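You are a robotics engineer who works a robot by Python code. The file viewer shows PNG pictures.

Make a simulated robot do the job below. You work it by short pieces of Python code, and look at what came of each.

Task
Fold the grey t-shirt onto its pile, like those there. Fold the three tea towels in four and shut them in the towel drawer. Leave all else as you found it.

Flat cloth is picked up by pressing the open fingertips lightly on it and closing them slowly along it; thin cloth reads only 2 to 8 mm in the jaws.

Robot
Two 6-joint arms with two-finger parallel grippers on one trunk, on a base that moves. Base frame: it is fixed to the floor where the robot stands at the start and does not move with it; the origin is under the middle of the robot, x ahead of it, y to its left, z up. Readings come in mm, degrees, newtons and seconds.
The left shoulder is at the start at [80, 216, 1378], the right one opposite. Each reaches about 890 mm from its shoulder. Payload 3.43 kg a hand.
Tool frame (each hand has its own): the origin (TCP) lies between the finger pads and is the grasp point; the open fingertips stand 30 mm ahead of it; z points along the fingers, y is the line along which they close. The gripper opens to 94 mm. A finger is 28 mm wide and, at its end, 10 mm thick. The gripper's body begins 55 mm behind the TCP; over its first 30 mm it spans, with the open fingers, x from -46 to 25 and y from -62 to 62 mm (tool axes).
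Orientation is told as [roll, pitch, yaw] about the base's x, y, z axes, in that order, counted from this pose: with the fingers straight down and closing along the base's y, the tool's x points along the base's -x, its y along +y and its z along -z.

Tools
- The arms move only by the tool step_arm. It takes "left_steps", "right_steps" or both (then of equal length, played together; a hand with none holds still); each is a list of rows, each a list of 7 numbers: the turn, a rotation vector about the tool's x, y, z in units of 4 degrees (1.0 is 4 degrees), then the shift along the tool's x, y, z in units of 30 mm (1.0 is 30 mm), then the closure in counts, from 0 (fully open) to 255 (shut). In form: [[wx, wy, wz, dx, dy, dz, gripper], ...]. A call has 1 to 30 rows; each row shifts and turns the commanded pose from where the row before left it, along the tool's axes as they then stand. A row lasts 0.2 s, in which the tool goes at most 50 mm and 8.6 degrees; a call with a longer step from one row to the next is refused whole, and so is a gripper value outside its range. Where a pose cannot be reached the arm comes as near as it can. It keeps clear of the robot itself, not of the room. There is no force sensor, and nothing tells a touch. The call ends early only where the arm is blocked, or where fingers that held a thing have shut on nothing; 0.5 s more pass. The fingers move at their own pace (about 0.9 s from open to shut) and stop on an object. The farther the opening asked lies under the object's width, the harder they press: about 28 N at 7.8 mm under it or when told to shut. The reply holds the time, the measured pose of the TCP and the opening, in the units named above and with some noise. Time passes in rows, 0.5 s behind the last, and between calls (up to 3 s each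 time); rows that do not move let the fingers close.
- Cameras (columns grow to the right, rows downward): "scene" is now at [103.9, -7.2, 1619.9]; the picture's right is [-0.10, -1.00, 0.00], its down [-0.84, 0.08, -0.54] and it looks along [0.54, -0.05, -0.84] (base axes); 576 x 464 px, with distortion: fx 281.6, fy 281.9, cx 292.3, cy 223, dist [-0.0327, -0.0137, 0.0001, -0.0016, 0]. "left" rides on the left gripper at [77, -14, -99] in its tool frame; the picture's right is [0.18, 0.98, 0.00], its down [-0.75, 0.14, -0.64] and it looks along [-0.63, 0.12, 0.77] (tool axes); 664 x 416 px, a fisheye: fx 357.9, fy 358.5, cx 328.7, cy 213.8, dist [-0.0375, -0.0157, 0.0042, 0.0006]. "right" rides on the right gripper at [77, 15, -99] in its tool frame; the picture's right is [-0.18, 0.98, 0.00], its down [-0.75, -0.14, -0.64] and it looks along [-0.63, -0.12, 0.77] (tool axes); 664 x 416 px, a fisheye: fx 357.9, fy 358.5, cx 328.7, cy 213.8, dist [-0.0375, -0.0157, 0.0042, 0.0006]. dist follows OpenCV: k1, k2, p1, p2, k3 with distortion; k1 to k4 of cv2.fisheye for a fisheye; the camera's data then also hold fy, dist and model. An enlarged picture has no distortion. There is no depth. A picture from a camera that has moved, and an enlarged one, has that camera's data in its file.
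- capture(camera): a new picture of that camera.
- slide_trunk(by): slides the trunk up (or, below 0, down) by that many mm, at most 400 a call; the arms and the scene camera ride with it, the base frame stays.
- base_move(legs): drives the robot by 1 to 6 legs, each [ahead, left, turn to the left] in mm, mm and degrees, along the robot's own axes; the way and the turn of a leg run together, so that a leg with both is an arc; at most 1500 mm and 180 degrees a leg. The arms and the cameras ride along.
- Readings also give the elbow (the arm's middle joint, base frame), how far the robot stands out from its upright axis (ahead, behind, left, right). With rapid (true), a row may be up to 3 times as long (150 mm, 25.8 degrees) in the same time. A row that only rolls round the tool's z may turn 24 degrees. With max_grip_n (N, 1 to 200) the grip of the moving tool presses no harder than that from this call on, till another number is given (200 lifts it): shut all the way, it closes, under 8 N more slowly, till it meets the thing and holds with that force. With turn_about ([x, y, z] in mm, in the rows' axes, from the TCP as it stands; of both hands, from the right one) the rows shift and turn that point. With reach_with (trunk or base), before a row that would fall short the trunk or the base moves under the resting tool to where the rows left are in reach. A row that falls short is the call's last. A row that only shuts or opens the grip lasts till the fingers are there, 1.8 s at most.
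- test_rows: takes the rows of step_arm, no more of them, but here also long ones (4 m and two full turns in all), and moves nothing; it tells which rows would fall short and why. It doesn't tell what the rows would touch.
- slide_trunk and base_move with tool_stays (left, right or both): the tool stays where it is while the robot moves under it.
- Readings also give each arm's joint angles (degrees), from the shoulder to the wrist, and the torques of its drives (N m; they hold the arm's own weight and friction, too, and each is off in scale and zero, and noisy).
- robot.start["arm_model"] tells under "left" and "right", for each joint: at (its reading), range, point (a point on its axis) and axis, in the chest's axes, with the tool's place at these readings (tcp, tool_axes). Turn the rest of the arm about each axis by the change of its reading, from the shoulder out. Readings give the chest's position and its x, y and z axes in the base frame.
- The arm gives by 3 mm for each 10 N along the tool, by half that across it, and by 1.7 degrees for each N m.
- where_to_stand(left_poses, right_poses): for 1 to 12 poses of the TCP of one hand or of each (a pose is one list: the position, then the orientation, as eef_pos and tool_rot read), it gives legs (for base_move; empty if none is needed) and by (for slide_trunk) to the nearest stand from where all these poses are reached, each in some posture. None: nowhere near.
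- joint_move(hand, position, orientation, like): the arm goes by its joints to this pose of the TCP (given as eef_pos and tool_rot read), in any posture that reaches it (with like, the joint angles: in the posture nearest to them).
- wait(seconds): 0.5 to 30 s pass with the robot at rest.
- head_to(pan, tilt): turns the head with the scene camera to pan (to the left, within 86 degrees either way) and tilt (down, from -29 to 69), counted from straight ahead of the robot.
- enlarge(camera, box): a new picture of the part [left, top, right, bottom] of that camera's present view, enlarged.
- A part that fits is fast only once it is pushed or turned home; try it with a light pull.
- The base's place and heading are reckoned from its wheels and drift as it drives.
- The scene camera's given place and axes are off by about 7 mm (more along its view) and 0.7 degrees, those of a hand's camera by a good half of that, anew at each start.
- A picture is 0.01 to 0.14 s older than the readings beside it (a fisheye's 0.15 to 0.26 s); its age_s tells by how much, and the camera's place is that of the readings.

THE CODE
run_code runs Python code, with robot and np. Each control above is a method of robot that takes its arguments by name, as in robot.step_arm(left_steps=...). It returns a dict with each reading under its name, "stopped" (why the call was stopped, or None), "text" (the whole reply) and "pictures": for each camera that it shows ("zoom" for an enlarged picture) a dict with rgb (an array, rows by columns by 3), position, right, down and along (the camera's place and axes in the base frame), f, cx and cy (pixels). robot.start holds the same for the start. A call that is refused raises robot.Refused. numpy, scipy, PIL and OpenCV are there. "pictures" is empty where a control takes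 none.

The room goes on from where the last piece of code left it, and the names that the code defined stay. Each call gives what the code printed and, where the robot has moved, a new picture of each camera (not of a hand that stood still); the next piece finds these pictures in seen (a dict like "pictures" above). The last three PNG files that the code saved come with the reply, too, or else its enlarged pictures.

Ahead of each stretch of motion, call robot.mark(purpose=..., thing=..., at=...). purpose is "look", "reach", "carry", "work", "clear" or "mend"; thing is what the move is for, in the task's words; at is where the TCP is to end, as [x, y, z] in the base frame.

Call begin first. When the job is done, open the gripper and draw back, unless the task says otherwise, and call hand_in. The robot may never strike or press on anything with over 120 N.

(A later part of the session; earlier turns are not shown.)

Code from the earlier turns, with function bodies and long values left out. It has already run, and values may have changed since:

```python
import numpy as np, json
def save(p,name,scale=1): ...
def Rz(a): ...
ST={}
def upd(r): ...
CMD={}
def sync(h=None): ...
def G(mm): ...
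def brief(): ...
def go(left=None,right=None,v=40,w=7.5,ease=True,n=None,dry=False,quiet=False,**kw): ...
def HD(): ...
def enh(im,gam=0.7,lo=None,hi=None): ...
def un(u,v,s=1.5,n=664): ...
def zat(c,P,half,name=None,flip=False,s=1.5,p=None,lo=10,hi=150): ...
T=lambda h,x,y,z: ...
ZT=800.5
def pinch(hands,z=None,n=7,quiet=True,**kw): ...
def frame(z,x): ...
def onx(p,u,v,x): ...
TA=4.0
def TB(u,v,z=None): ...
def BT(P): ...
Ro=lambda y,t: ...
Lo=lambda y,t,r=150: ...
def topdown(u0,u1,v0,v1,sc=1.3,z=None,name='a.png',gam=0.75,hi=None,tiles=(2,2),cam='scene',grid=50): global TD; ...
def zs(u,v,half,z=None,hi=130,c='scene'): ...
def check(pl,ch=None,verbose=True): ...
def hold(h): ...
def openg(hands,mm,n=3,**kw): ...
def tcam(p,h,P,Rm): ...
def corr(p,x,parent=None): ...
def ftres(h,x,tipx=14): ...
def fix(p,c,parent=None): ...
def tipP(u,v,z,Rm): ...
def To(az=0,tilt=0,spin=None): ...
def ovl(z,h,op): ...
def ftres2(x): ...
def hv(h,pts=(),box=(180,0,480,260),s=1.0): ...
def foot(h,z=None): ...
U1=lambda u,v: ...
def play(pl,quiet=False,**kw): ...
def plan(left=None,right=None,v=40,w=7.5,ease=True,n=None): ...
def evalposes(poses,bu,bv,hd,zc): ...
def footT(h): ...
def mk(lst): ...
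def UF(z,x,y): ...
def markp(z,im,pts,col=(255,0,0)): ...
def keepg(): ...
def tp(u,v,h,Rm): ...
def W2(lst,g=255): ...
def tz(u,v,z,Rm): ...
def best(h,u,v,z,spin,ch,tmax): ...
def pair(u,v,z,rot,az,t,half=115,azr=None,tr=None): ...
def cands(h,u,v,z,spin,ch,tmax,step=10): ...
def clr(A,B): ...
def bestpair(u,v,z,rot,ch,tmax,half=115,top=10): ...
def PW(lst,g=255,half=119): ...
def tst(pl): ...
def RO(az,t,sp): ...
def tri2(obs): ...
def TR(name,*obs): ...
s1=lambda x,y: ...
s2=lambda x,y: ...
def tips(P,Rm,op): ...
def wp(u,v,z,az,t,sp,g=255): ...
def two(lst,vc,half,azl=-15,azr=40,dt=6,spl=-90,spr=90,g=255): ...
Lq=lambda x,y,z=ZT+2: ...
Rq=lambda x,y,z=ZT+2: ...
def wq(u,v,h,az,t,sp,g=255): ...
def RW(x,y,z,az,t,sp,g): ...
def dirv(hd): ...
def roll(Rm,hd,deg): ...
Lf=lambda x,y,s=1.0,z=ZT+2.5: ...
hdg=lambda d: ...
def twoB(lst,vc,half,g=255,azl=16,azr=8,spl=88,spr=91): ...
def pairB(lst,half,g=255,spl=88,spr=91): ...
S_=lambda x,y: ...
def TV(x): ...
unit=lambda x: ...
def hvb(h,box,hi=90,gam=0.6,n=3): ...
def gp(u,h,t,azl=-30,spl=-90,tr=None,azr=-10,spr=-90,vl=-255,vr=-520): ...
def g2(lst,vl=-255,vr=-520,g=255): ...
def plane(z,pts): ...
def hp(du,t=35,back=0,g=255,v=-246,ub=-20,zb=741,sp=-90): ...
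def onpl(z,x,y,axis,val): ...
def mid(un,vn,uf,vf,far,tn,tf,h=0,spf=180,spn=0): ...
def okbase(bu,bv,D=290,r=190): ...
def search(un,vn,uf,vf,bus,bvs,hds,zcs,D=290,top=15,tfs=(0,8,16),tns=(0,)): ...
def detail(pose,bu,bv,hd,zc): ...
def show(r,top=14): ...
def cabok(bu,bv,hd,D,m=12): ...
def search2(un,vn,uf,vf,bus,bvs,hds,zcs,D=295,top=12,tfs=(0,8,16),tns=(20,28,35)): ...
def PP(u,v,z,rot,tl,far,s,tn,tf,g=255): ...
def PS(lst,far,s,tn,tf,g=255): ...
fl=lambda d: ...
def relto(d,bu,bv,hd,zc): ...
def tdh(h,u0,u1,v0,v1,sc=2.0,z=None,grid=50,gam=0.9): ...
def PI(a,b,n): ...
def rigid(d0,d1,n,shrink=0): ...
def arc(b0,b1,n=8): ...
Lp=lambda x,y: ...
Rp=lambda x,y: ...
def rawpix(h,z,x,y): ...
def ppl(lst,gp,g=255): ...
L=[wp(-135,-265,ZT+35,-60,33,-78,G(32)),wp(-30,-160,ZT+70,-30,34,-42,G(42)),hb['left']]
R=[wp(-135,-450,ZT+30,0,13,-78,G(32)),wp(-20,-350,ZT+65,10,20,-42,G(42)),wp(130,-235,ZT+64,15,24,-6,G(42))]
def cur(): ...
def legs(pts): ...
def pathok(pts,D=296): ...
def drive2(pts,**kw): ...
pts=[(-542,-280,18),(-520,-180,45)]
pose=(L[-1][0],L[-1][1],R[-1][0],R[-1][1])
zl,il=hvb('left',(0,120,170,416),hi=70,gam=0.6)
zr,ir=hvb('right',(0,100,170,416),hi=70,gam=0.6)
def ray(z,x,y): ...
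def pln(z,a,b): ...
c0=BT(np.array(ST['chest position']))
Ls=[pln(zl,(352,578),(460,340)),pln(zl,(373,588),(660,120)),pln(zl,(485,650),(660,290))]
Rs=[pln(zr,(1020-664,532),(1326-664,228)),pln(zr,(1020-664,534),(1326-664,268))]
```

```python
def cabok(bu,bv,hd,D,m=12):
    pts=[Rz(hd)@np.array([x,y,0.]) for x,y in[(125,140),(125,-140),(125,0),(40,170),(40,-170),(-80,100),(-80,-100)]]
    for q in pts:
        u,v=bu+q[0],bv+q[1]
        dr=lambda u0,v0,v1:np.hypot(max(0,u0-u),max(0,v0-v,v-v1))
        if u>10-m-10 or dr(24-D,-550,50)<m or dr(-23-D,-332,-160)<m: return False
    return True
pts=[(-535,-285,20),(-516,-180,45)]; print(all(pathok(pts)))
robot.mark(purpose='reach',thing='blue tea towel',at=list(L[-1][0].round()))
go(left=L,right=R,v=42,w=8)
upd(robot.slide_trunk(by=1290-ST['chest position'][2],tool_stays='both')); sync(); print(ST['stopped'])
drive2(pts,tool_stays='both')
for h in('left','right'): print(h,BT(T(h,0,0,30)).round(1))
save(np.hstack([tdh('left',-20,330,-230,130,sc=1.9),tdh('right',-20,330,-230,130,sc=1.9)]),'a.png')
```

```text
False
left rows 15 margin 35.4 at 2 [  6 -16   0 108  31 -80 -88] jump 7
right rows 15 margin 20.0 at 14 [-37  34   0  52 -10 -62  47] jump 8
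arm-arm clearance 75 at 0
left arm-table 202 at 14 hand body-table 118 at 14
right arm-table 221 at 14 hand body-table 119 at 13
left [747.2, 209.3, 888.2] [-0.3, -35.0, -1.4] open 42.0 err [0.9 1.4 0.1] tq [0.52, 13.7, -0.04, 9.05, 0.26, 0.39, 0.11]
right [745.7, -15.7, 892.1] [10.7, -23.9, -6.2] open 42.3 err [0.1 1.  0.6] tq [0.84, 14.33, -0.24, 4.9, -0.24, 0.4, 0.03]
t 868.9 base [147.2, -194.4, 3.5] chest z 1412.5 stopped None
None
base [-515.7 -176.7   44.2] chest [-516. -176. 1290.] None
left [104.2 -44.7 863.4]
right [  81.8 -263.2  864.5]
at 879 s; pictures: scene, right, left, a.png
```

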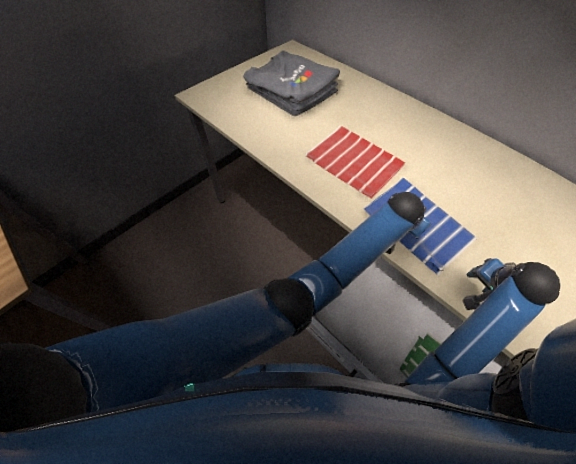

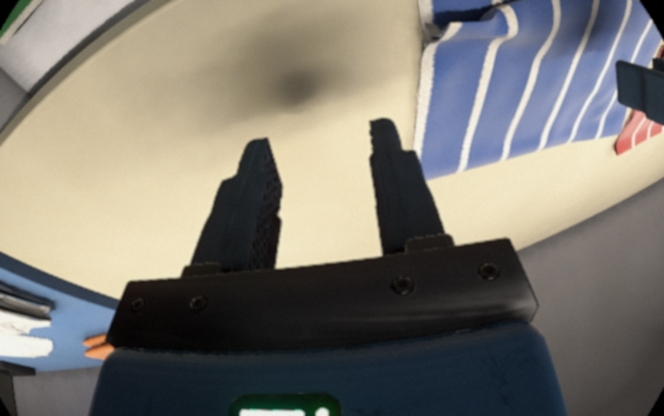

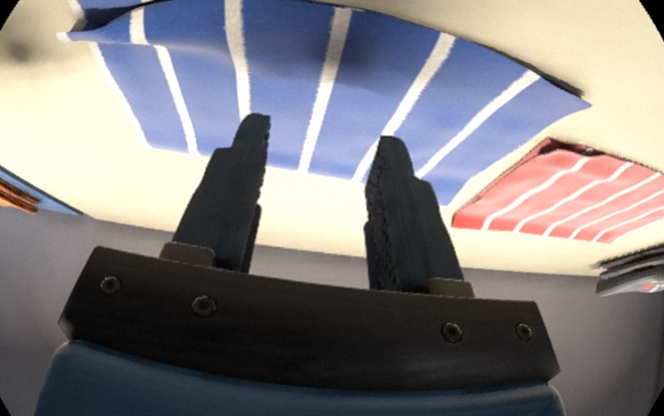

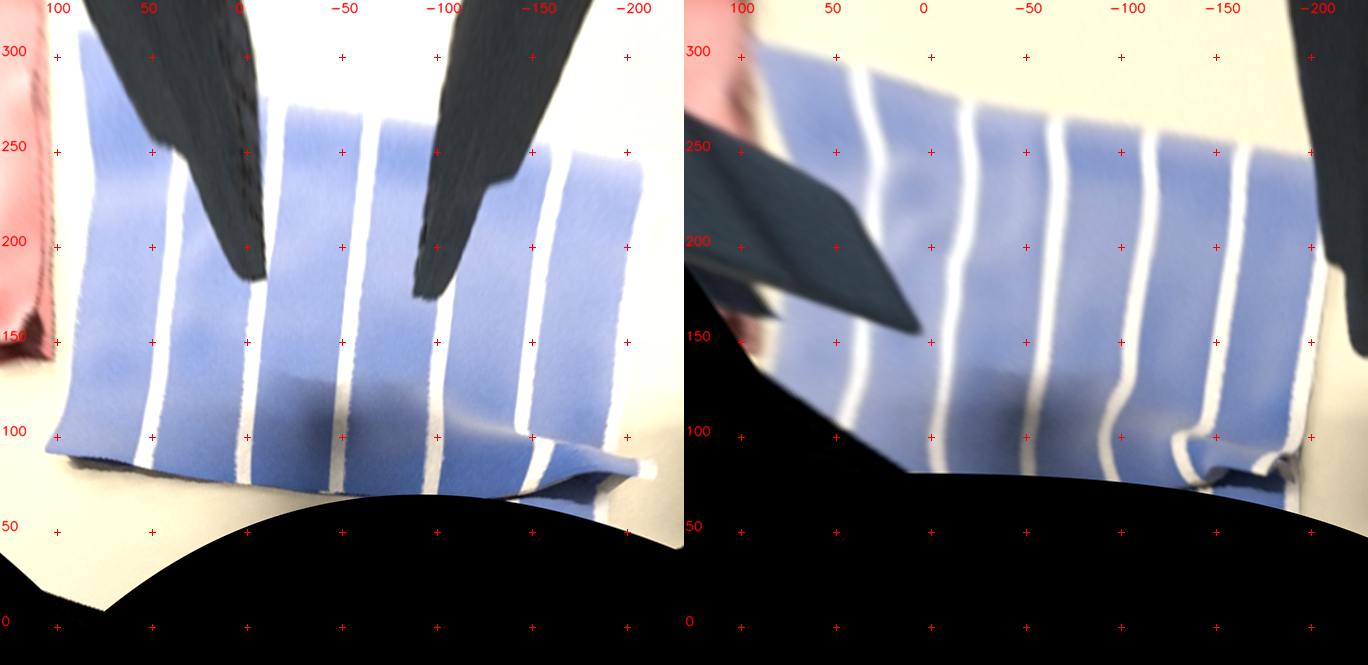

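```python
gB=dict(far='right',s=164,tn=36,tf=1); cB=(166.5,-53)
a=PP(*cB,ZT+30,-4.5,0,g=G(42),**gB); b=PP(*cB,ZT+8,-4.5,0,g=G(42),**gB)
R=[wp(205,-160,ZT+55,8,12,-6,G(42)),a['right'],b['right']]
L=[PP(*cB,ZT+45,-4.5,0,g=G(42),**gB)['left'],a['left'],b['left']]
go(left=L,right=R,v=30,w=6,dry=True); pl=plan(left=L,right=R,v=30,w=6); tst(pl)
print([(round(a),round(b),round(c),cabok(a,b,c,296,m=1)) for a,b,c in arc((-535,-285,20),(-516,-180,45),6)])
```

```text
left rows 20 margin 21.9 at 19 [-52  39   0  54  -2 -56   3] jump 3
right rows 20 margin 9.6 at 10 [  31   24    0   93   -1 -105   19] jump 8
arm-arm clearance 28 at 16
left arm-table 156 at 19 hand body-table 70 at 19
right arm-table 154 at 8 hand body-table 93 at 19
every row is in reach
[(-535, -285, 20, True), (-529, -268, 24, True), (-524, -251, 28, True), (-520, -234, 32, True), (-517, -216, 37, True), (-516, -198, 41, True), (-516, -180, 45, True)]
at 879 s; pictures: scene
```

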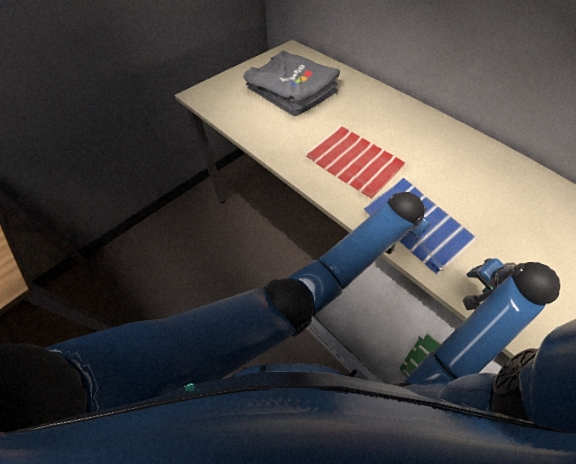

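```python
robot.mark(purpose='reach',thing='blue tea towel',at=list(R[-1][0].round()))
go(left=L,right=R,v=30,w=6)
zl,il=hv('left',box=(150,0,510,300)); zr,ir=hv('right',box=(150,0,510,300)); save(np.hstack([il,ir]),'b.png')
save(np.hstack([tdh('left',20,330,-230,130,sc=1.9),tdh('right',20,330,-230,130,sc=1.9)]),'a.png')
```

```text
left rows 20 margin 21.9 at 19 [-52  39   0  54  -2 -56   3] jump 3
right rows 20 margin 9.6 at 10 [  31   24    0   93   -1 -105   19] jump 8
arm-arm clearance 28 at 16
left arm-table 156 at 19 hand body-table 70 at 19
right arm-table 154 at 8 hand body-table 93 at 19
left [736.3, 202.8, 840.5] [-0.3, -36.0, -0.3] open 42.0 err [-0.2  0.3 -0.5] tq [0.97, 20.19, 0.0, 9.42, 0.06, 0.46, 0.07]
right [906.6, 201.8, 838.4] [-0.2, -1.2, -0.7] open 42.3 err [ 0.3  0.8 -0.1] tq [1.12, 15.66, -0.29, 4.56, -0.05, -0.02, -0.01]
t 883.1 base [152.9, 30.8, 48.2] chest z 1290.1 stopped None
at 883 s; pictures: scene, right, left, b.png, a.png
```

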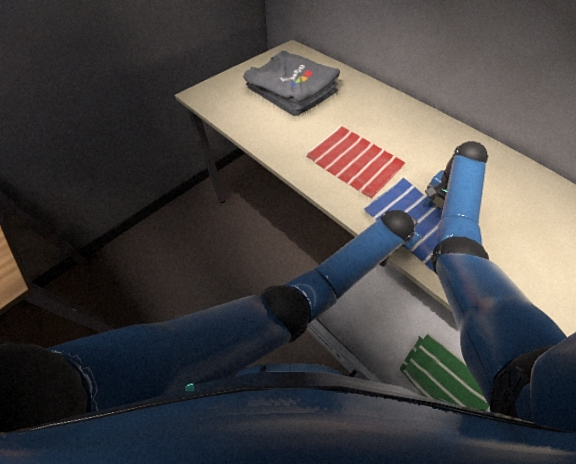

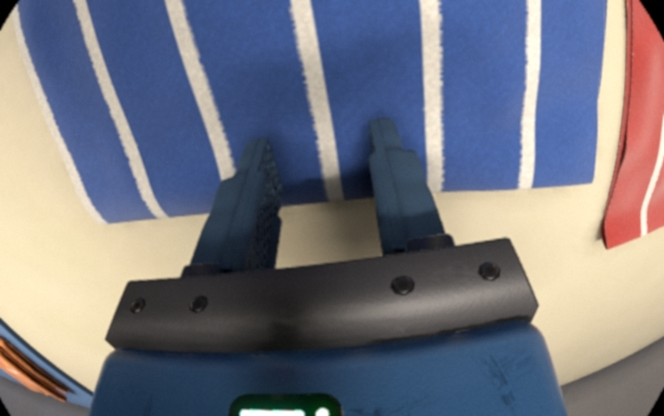

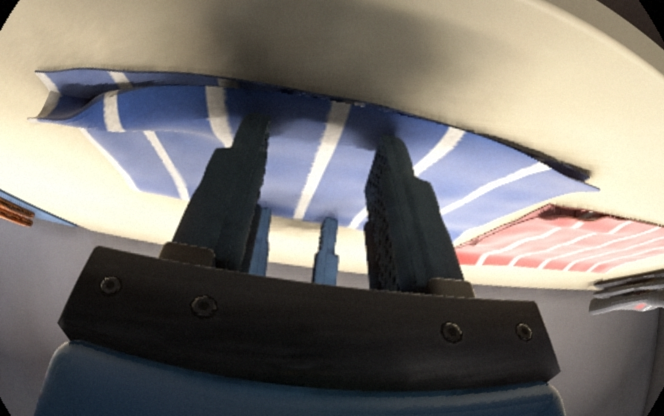

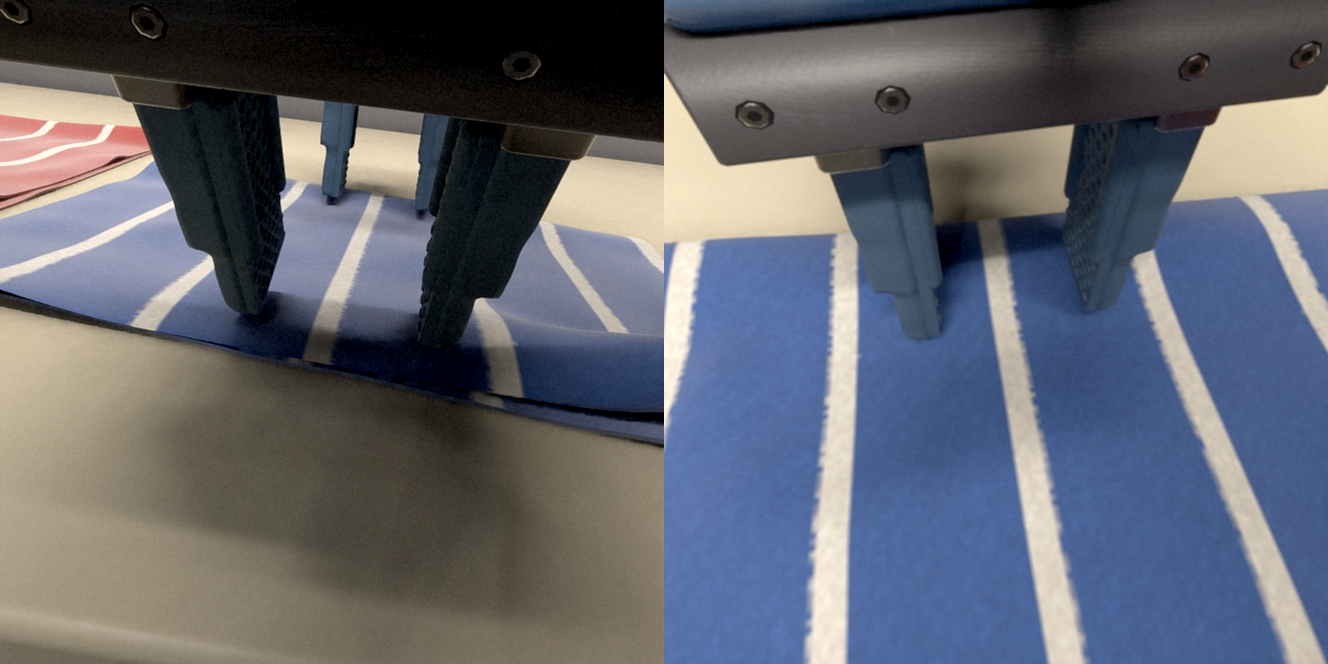

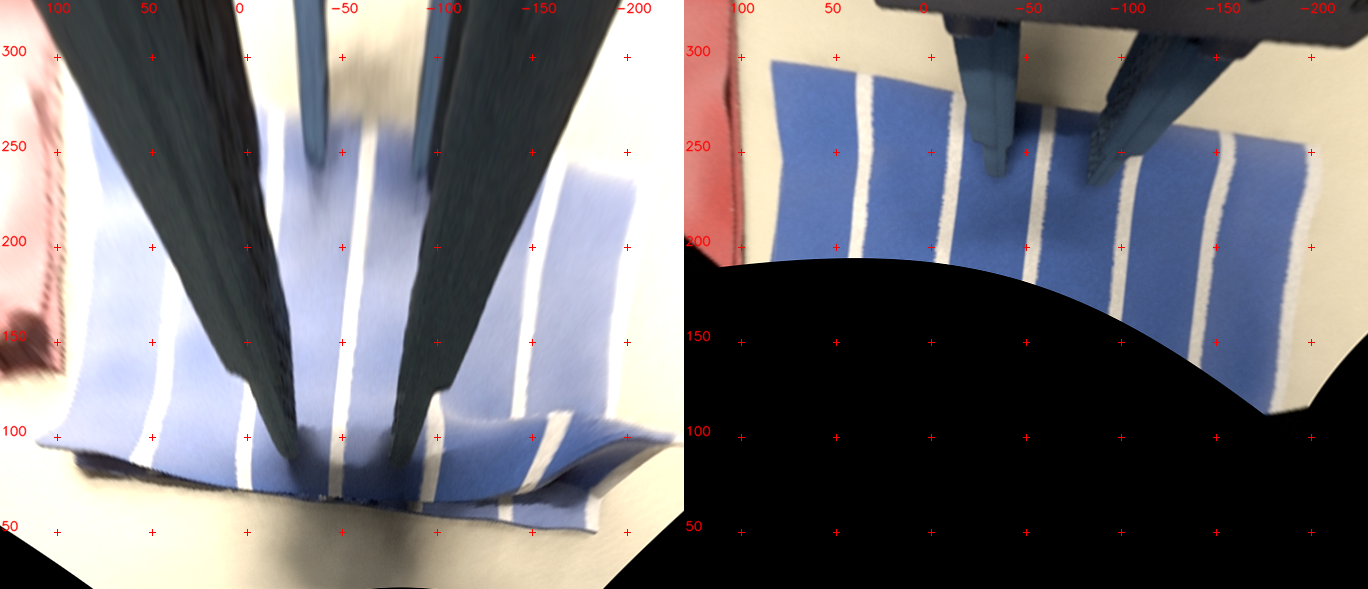

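```python
gB=dict(far='right',s=169,tn=36,tf=1); cB=(168.5,-50.5)
c=PP(*cB,ZT+0.3,-4.5,0,g=G(42),**gB); c['left']=(c['left'][0]-[0,0,1.0],)+c['left'][1:]
m=PP(*cB,ZT+7,-4.5,0,g=G(42),**gB)
robot.mark(purpose='work',thing='blue tea towel',at=list(c['left'][0].round()))
play({h:[m[h],((m[h][0]+c[h][0])/2,)+c[h][1:],c[h]] for h in c},quiet=True)
r=pinch(['left','right'],n=5); print(r['stopped']); brief()
zl,il=hv('left',box=(200,0,460,240)); zr,ir=hv('right',box=(200,0,460,240)); save(np.hstack([il,ir]),'b.png')
```

```text
pinch [('left', 3.6, [735.7, 205.9, 835.3]), ('right', 2.2, [909.5, 203.9, 832.4])]
None
left [735.7, 205.9, 835.3] [-0.2, -36.4, -0.4] open 3.6 err [-0.1  0.7  3. ] tq [0.91, 17.24, 0.01, 6.86, 0.01, -0.04, 0.07]
right [909.5, 203.9, 832.4] [-0.3, -1.0, -0.7] open 2.2 err [-1.1  0.3  1.6] tq [0.53, 14.74, -0.49, 3.81, -0.02, 0.04, 0.02]
t 887.2 base [152.9, 30.8, 48.2] chest z 1290.1 stopped None
at 887 s; pictures: scene, right, left, b.png
```

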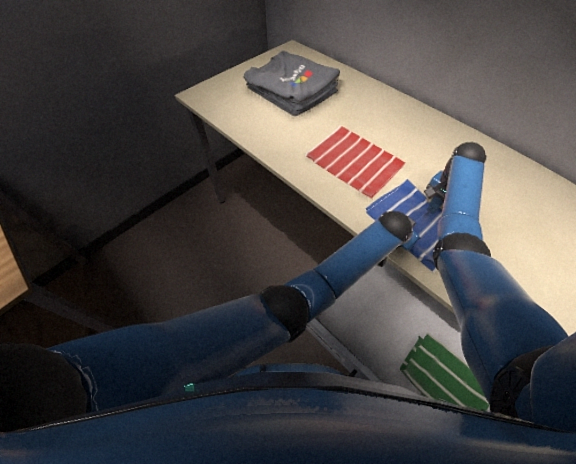

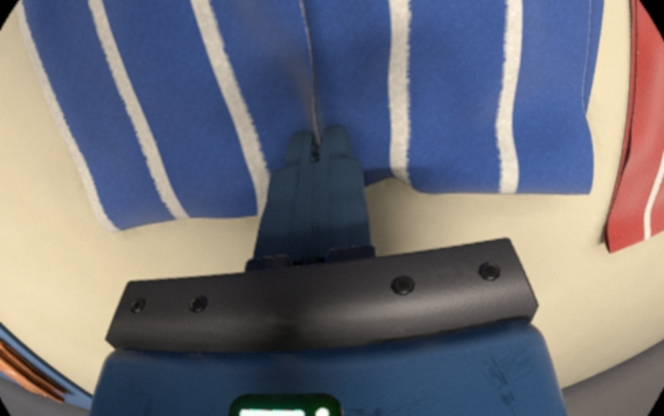

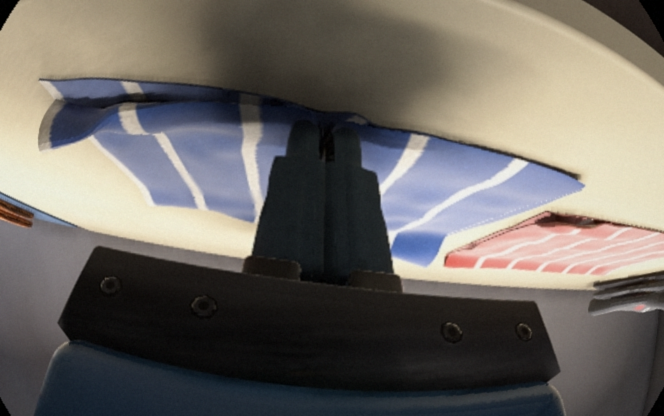

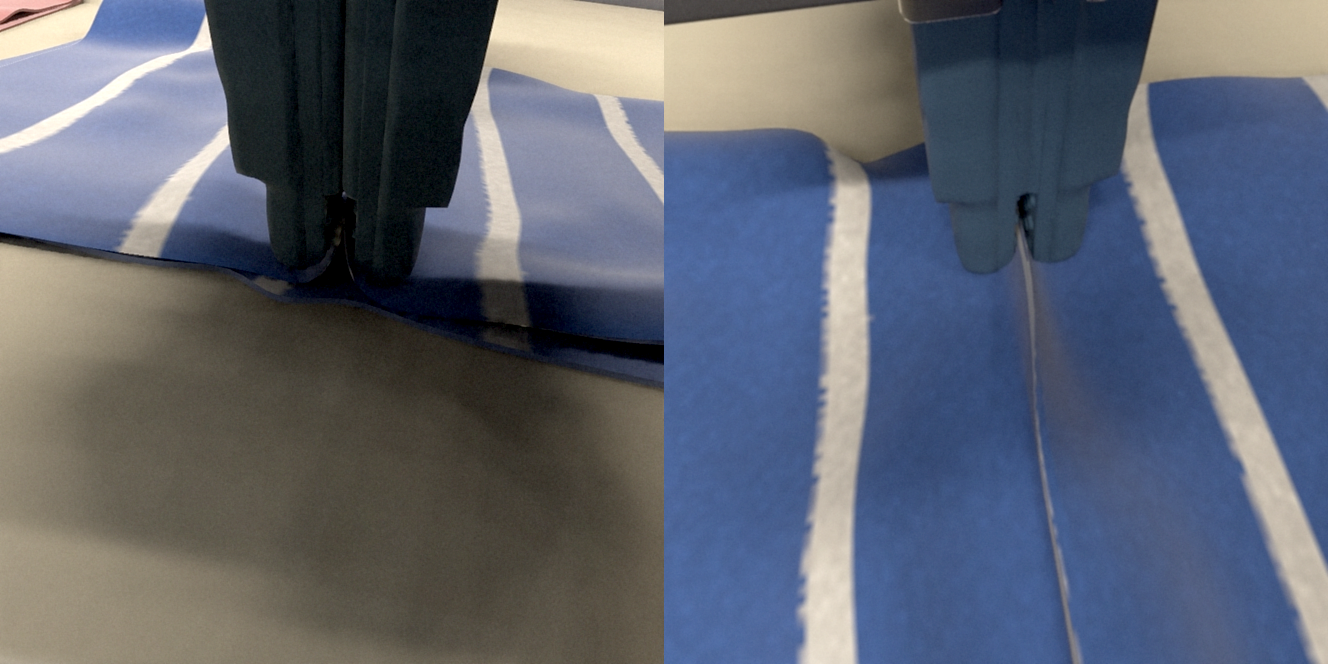

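```python
robot.mark(purpose='mend',thing='blue tea towel',at=list(c['left'][0].round()))
play({h:[(CMD[h][0],CMD[h][1],G(x)) for x in(16,32,46)] for h in('left','right')},quiet=True); brief()
zl,il=hv('left',box=(150,0,510,300)); zr,ir=hv('right',box=(150,0,510,300)); save(np.hstack([il,ir]),'b.png')
```

```text
left [735.9, 206.3, 835.3] [0.1, -36.2, -0.5] open 45.4 err [0.1 1.1 3. ] tq [-0.11, 16.99, 0.19, 6.59, 0.28, -0.01, 0.08]
right [909.7, 203.5, 832.4] [-0.2, -1.0, -0.7] open 45.4 err [-0.9 -0.1  1.6] tq [0.61, 14.89, -0.63, 4.16, 0.07, 0.03, 0.02]
t 888.8 base [152.9, 30.8, 48.2] chest z 1290.1 stopped None
at 889 s; pictures: scene, right, left, b.png
```

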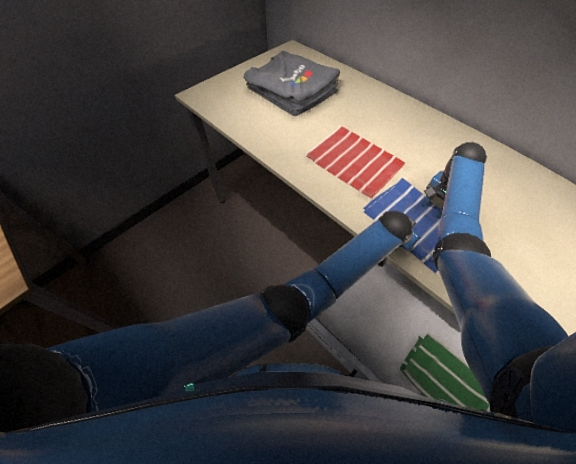

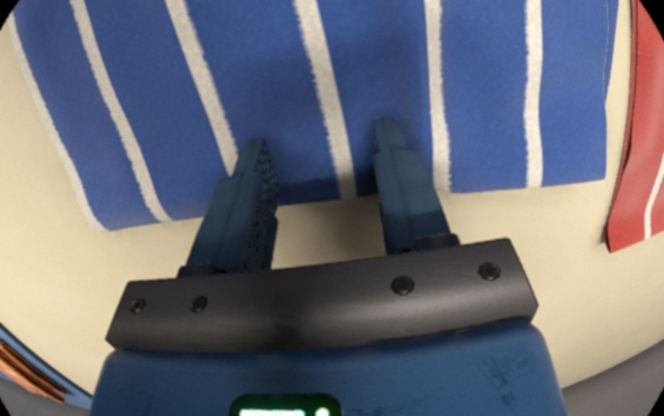

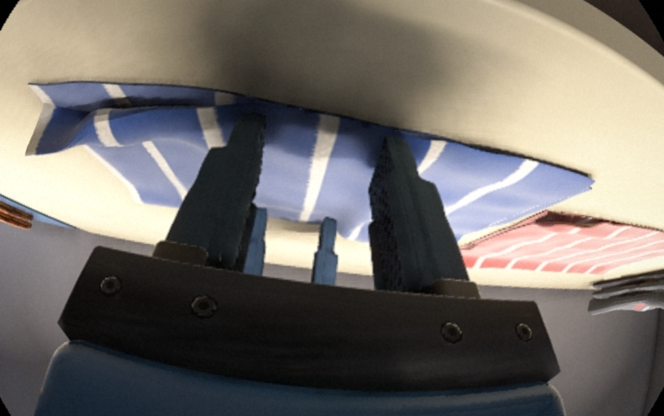

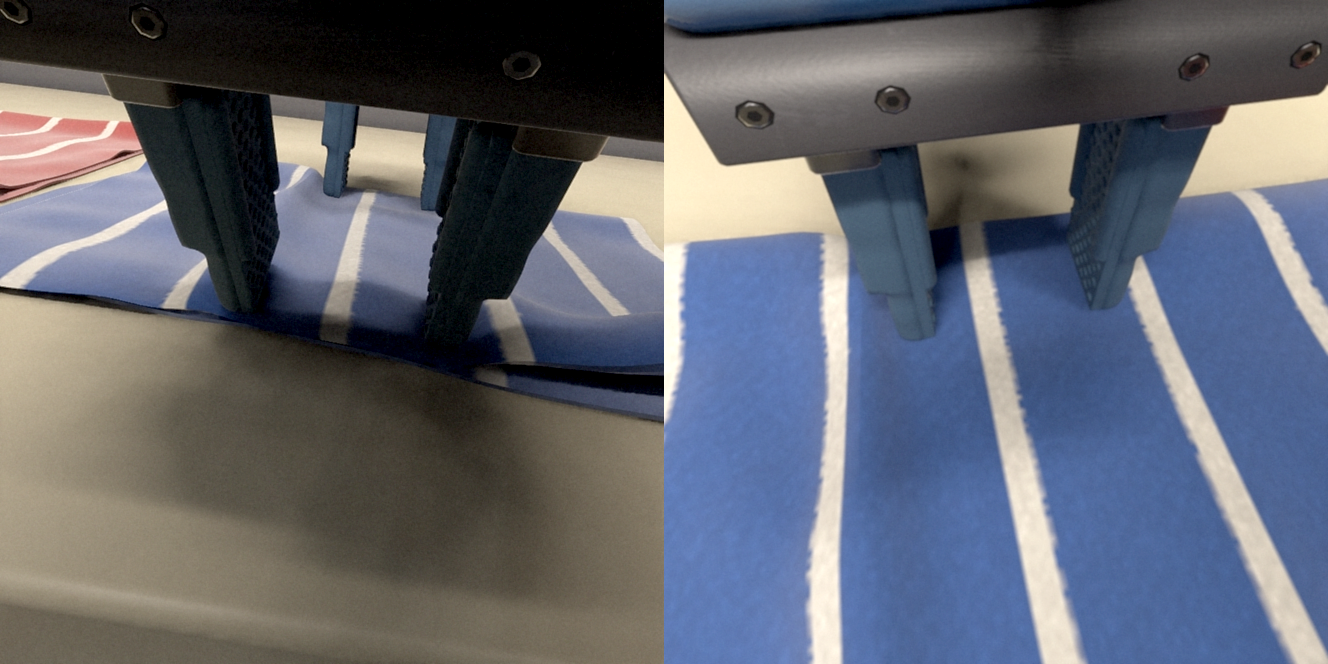

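```python
save(np.hstack([tdh('left',20,330,-230,130,sc=1.9,z=ZT+2),tdh('right',20,330,-230,130,sc=1.9)]),'a.png')
for h in('left','right'): print(h,BT(T(h,14,0,30)).round(1),BT(T(h,0,0,30)).round(1))
z1,i1=hvb('left',(220,60,420,190),hi=110,gam=0.7); save(i1,'b.png',1.5)
```

```text
left [ 84.5 -42.7 802.8] [ 95.8 -43.6 811.1]
right [237.9 -56.2 802.2] [251.8 -57.3 802.4]
at 889 s; pictures: a.png, b.png
```

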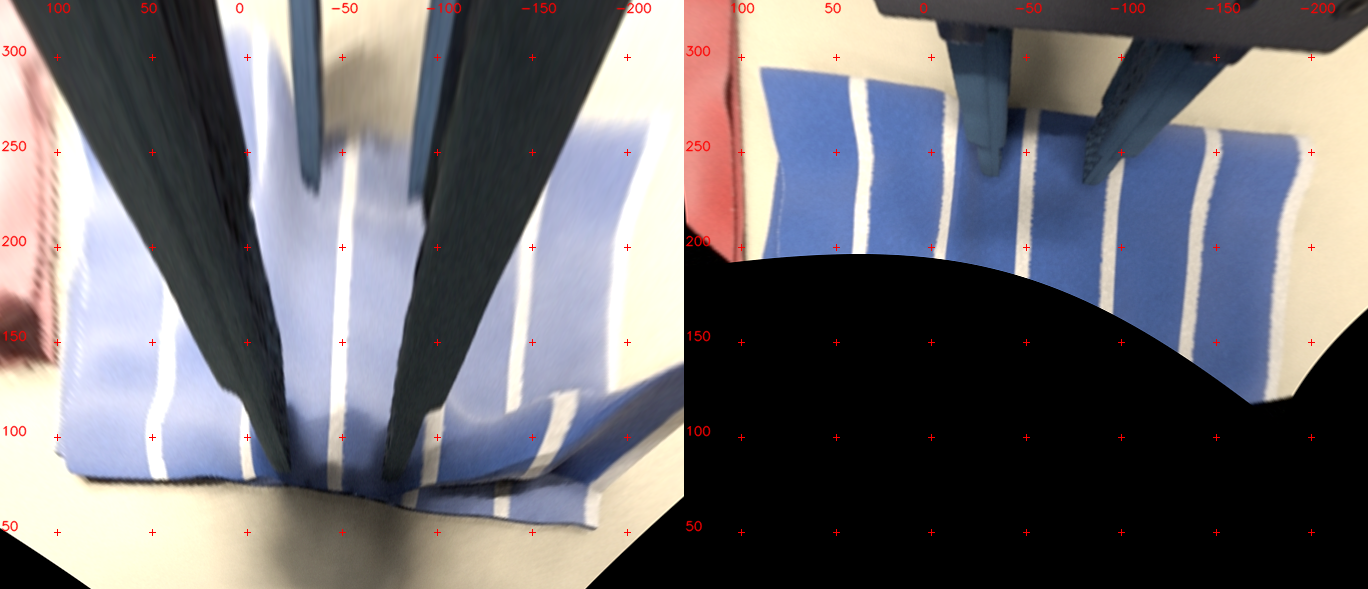

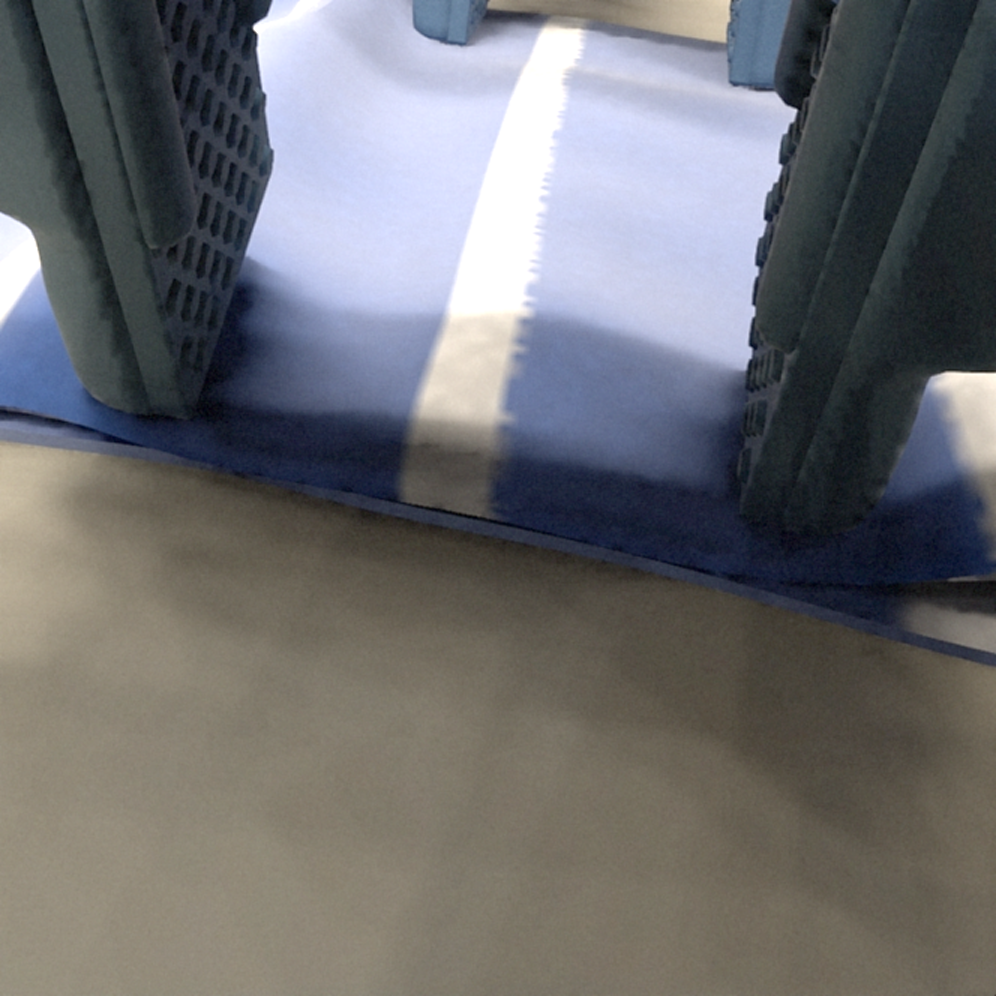

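```python
gB=dict(far='right',s=165,tn=36,tf=1); cB=(172.5,-47); rB=-3.2
up=PP(*cB,ZT+9,rB,0,g=G(52),**gB); c=PP(*cB,ZT-1.8,rB,0,g=G(52),**gB); c['left']=(c['left'][0]-[0,0,0.7],)+c['left'][1:]
play({h:[(CMD[h][0]+[0,0,7],CMD[h][1],CMD[h][2]),up[h],up[h],((up[h][0]+c[h][0])/2,)+c[h][1:],c[h]] for h in c},quiet=True); brief()
play({h:[(CMD[h][0],CMD[h][1],G(x)) for x in(48,44,40,36)] for h in('left','right')},quiet=True); brief()
z1,i1=hvb('left',(200,40,440,200),hi=130,gam=0.7); z2,i2=hvb('right',(200,40,440,240),hi=170,gam=0.8); save(np.hstack([i1,i2]),'b.png')
```

```text
left [741.5, 207.4, 835.5] [0.0, -36.6, 0.6] open 51.5 err [-0.1  0.5  5. ] tq [0.33, 15.97, -0.08, 5.86, 0.18, -0.25, 0.03]
right [912.2, 209.7, 832.2] [-0.1, -1.1, 0.7] open 52.4 err [-0.1  0.4  3.5] tq [0.89, 13.87, -0.53, 3.33, -0.01, 0.12, 0.05]
t 890.4 base [152.8, 30.8, 48.2] chest z 1290.3 stopped None
left [741.6, 207.0, 835.5] [0.0, -36.8, 0.6] open 35.3 err [0.  0.1 5. ] tq [1.09, 15.17, 0.13, 5.83, -0.05, -0.43, 0.06]
right [912.1, 209.6, 832.3] [0.2, -0.9, 0.8] open 35.3 err [-0.2  0.3  3.6] tq [0.72, 14.41, -0.4, 3.29, -0.08, 0.06, -0.06]
t 891.8 base [152.9, 30.8, 48.2] chest z 1290.1 stopped None
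at 892 s; pictures: scene, right, left, b.png
```

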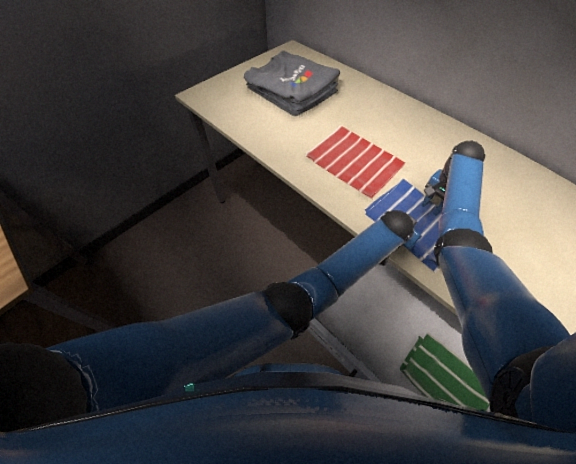

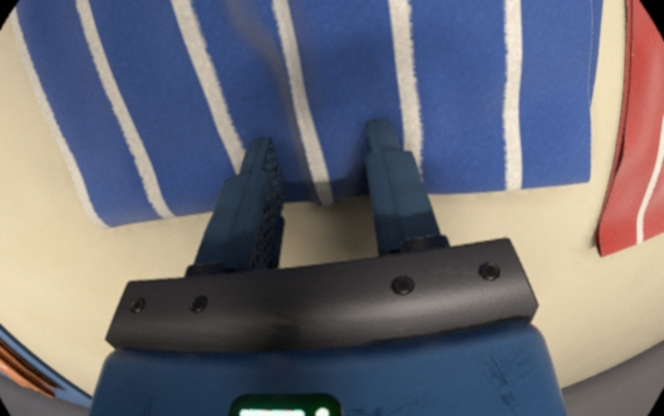

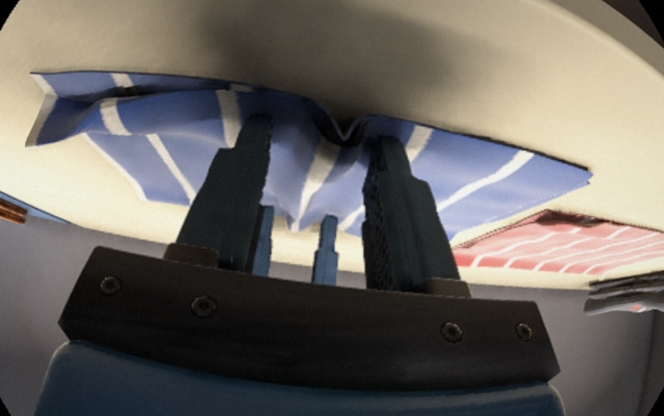

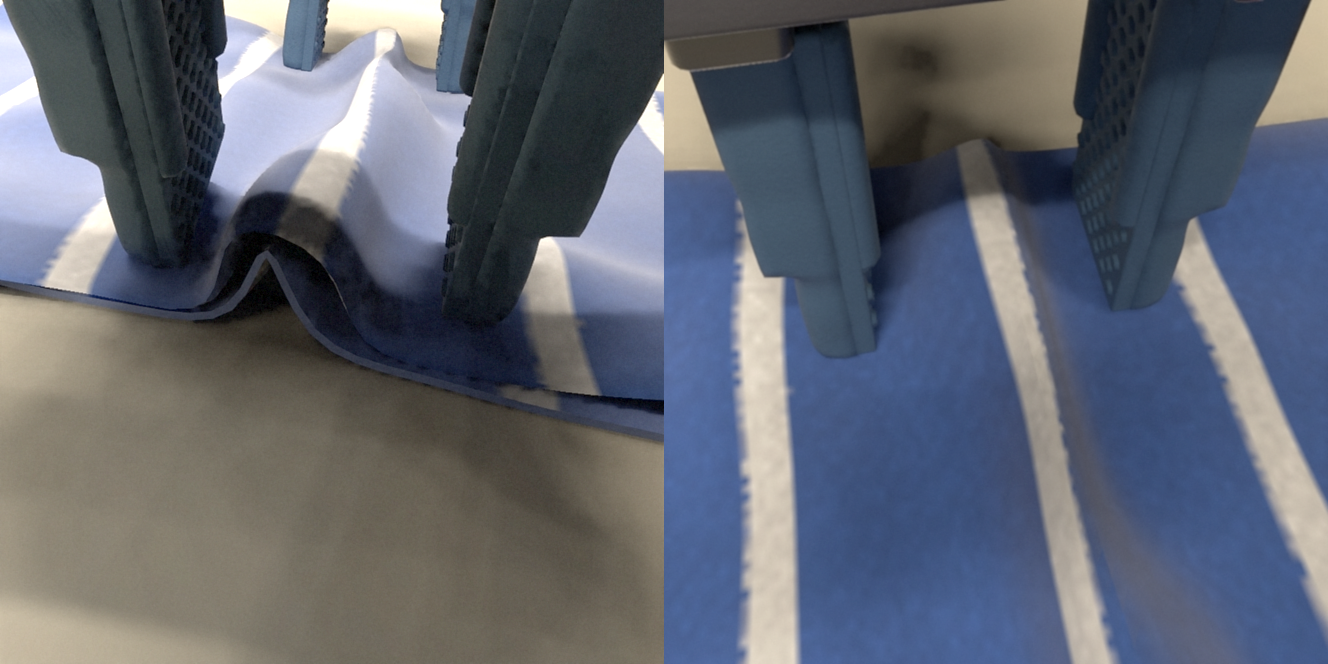

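```python
r=pinch(['left','right'],n=7); print(r['stopped']); brief()
z1,i1=hvb('left',(200,40,440,200),hi=130,gam=0.7); z2,i2=hvb('right',(200,40,440,240),hi=170,gam=0.8); save(np.hstack([i1,i2]),'b.png')
```

```text
pinch [('left', 12.6, [742.1, 207.7, 835.5]), ('right', 3.4, [912.0, 209.6, 832.4])]
None
left [742.1, 207.7, 835.5] [0.0, -36.3, 0.6] open 12.6 err [0.5 0.8 5. ] tq [0.1, 15.78, 0.04, 5.86, 0.3, -0.32, 0.09]
right [912.0, 209.6, 832.4] [0.1, -1.0, 0.9] open 3.4 err [-0.3  0.3  3.7] tq [1.01, 13.67, -0.7, 3.1, -0.08, 0.13, 0.03]
t 894.9 base [152.9, 30.8, 48.2] chest z 1290.1 stopped None
at 895 s; pictures: scene, right, left, b.png
```

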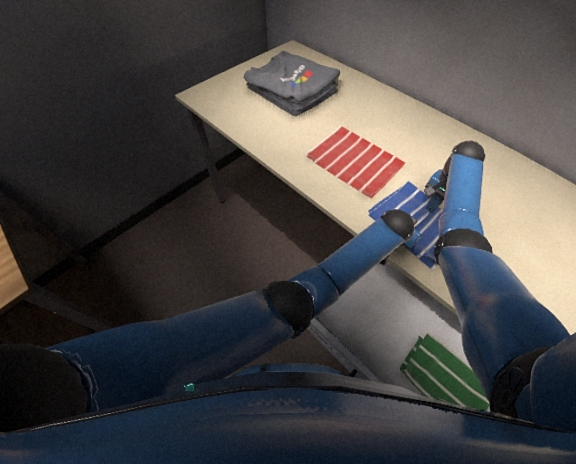

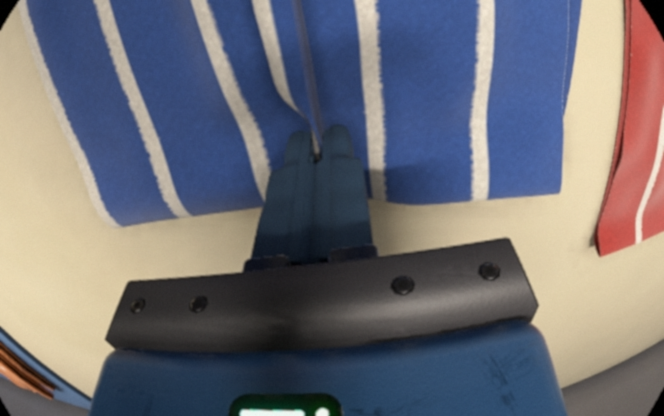

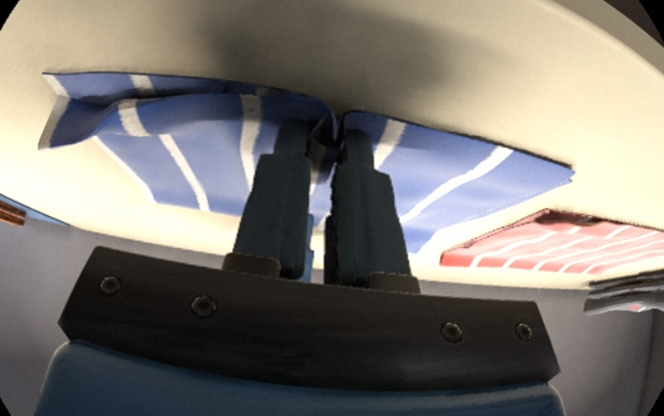

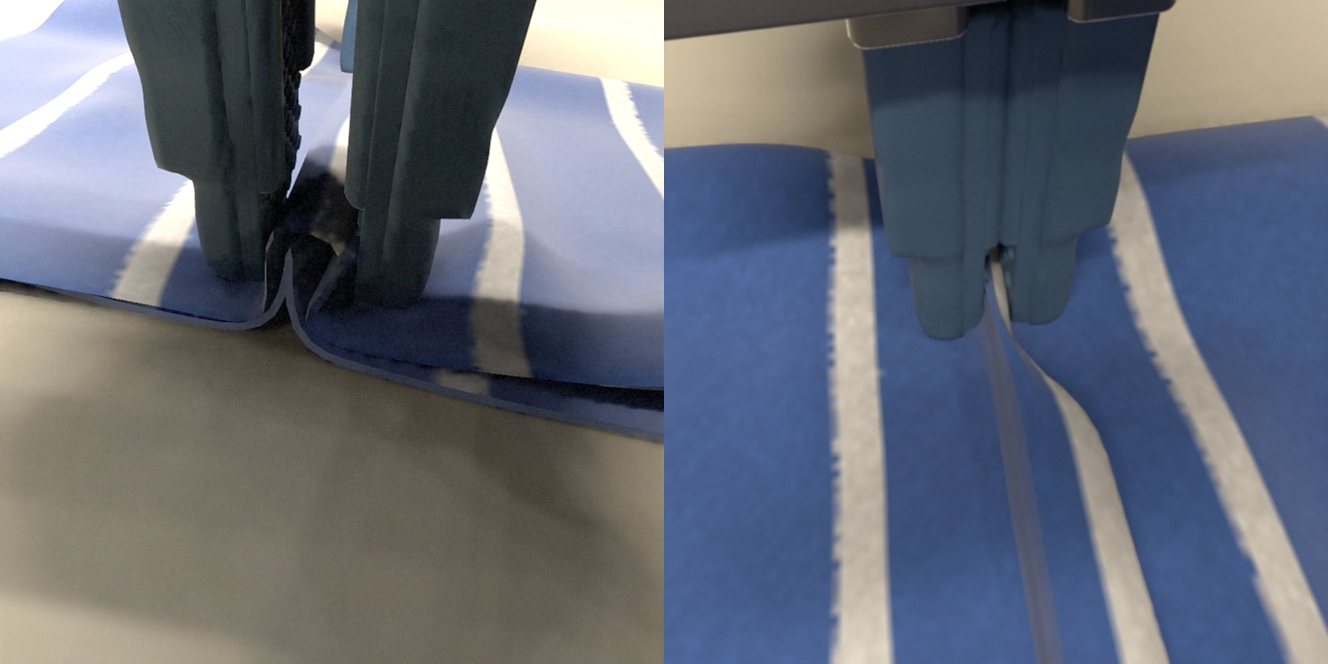

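```python
play({'left':[(CMD['left'][0]+[0,0,z],CMD['left'][1],255) for z in(2,4,4.5,4.5)],'right':[(CMD['right'][0]+[0,0,z],CMD['right'][1],255) for z in(1.5,3,3.2,3.2)]},quiet=True); brief()
z1,i1=hvb('left',(200,40,440,200),hi=130,gam=0.7); z2,i2=hvb('right',(200,40,440,240),hi=170,gam=0.8); save(np.hstack([i1,i2]),'b.png')
```

```text
left [742.2, 207.5, 836.0] [-0.1, -36.0, 0.6] open 12.6 err [0.6 0.6 1. ] tq [0.63, 18.61, 0.13, 8.08, 0.18, 0.1, 0.08]
right [912.1, 209.7, 832.5] [0.1, -0.8, 0.9] open 3.4 err [-0.2  0.4  0.6] tq [1.24, 15.65, -0.32, 3.86, -0.02, 0.2, 0.02]
t 895.8 base [152.9, 30.8, 48.2] chest z 1290.0 stopped None
at 896 s; pictures: scene, b.png
```

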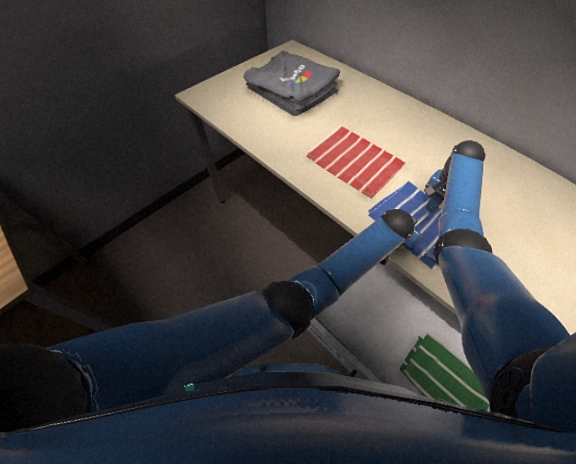

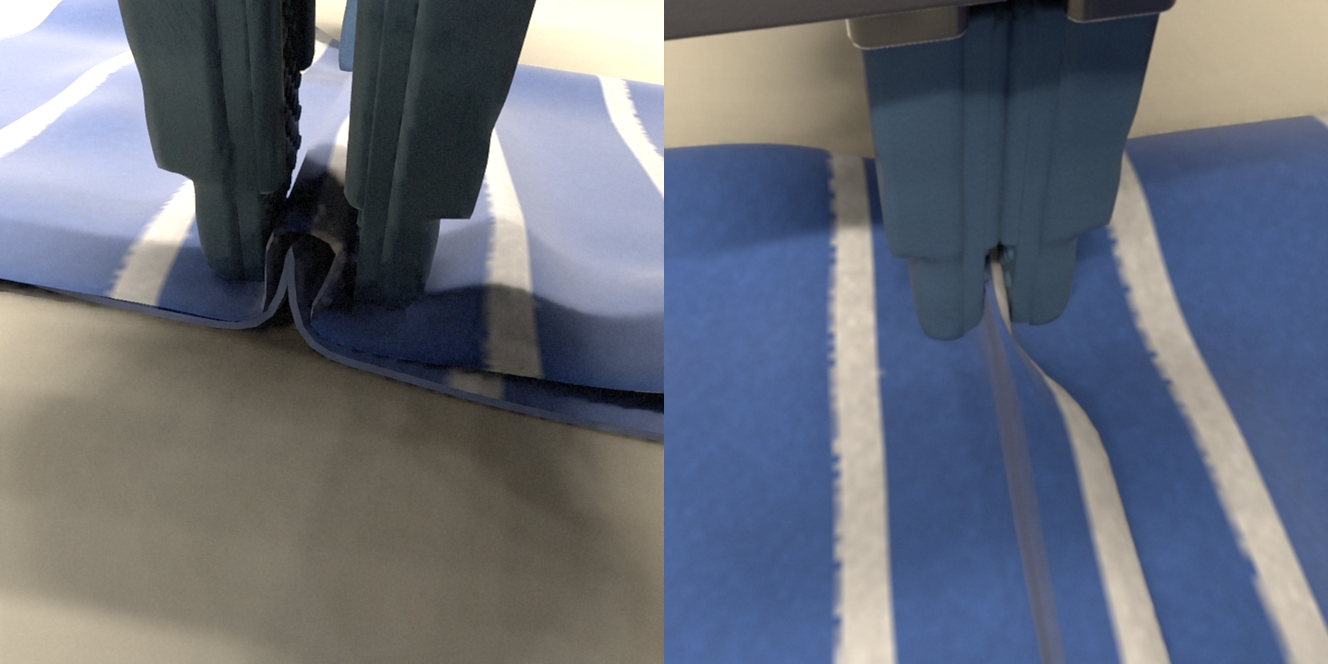

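```python
p,Rm,g=CMD['left']; y=TV([0.056,1,0]); up=np.array([0,0,1.])
play({'left':[(p+up*1.5,Rm,G(27)),(p+up*3,Rm,G(27)),(p+up*3+y*3,Rm,G(27)),(p+up*3+y*6,Rm,G(27)),(p+y*6-up*0.5,Rm,G(27)),(p+y*6-up*1.3,Rm,G(27))]},quiet=True); brief()
z1,i0=hvb('left',(200,40,440,200),hi=130,gam=0.7)
r=pinch(['left'],n=5); print(r['stopped'])
z1,i1=hvb('left',(200,40,440,200),hi=130,gam=0.7); save(np.hstack([i0,i1]),'b.png')
```

```text
left [741.5, 213.3, 835.5] [-0.1, -36.1, 0.6] open 26.6 err [0.  0.4 1.8] tq [0.82, 18.24, 0.13, 7.06, 0.01, 0.22, 0.12]
right [912.0, 209.6, 832.5] [0.1, -0.9, 0.9] open 3.4 err [-0.3  0.3  0.6] tq [0.84, 15.37, -0.14, 3.98, -0.02, 0.06, 0.01]
t 897.3 base [152.9, 30.8, 48.2] chest z 1290.2 stopped None
pinch [('left', 12.6, [741.0, 213.0, 835.4])]
None
at 900 s; pictures: scene, left, b.png
```

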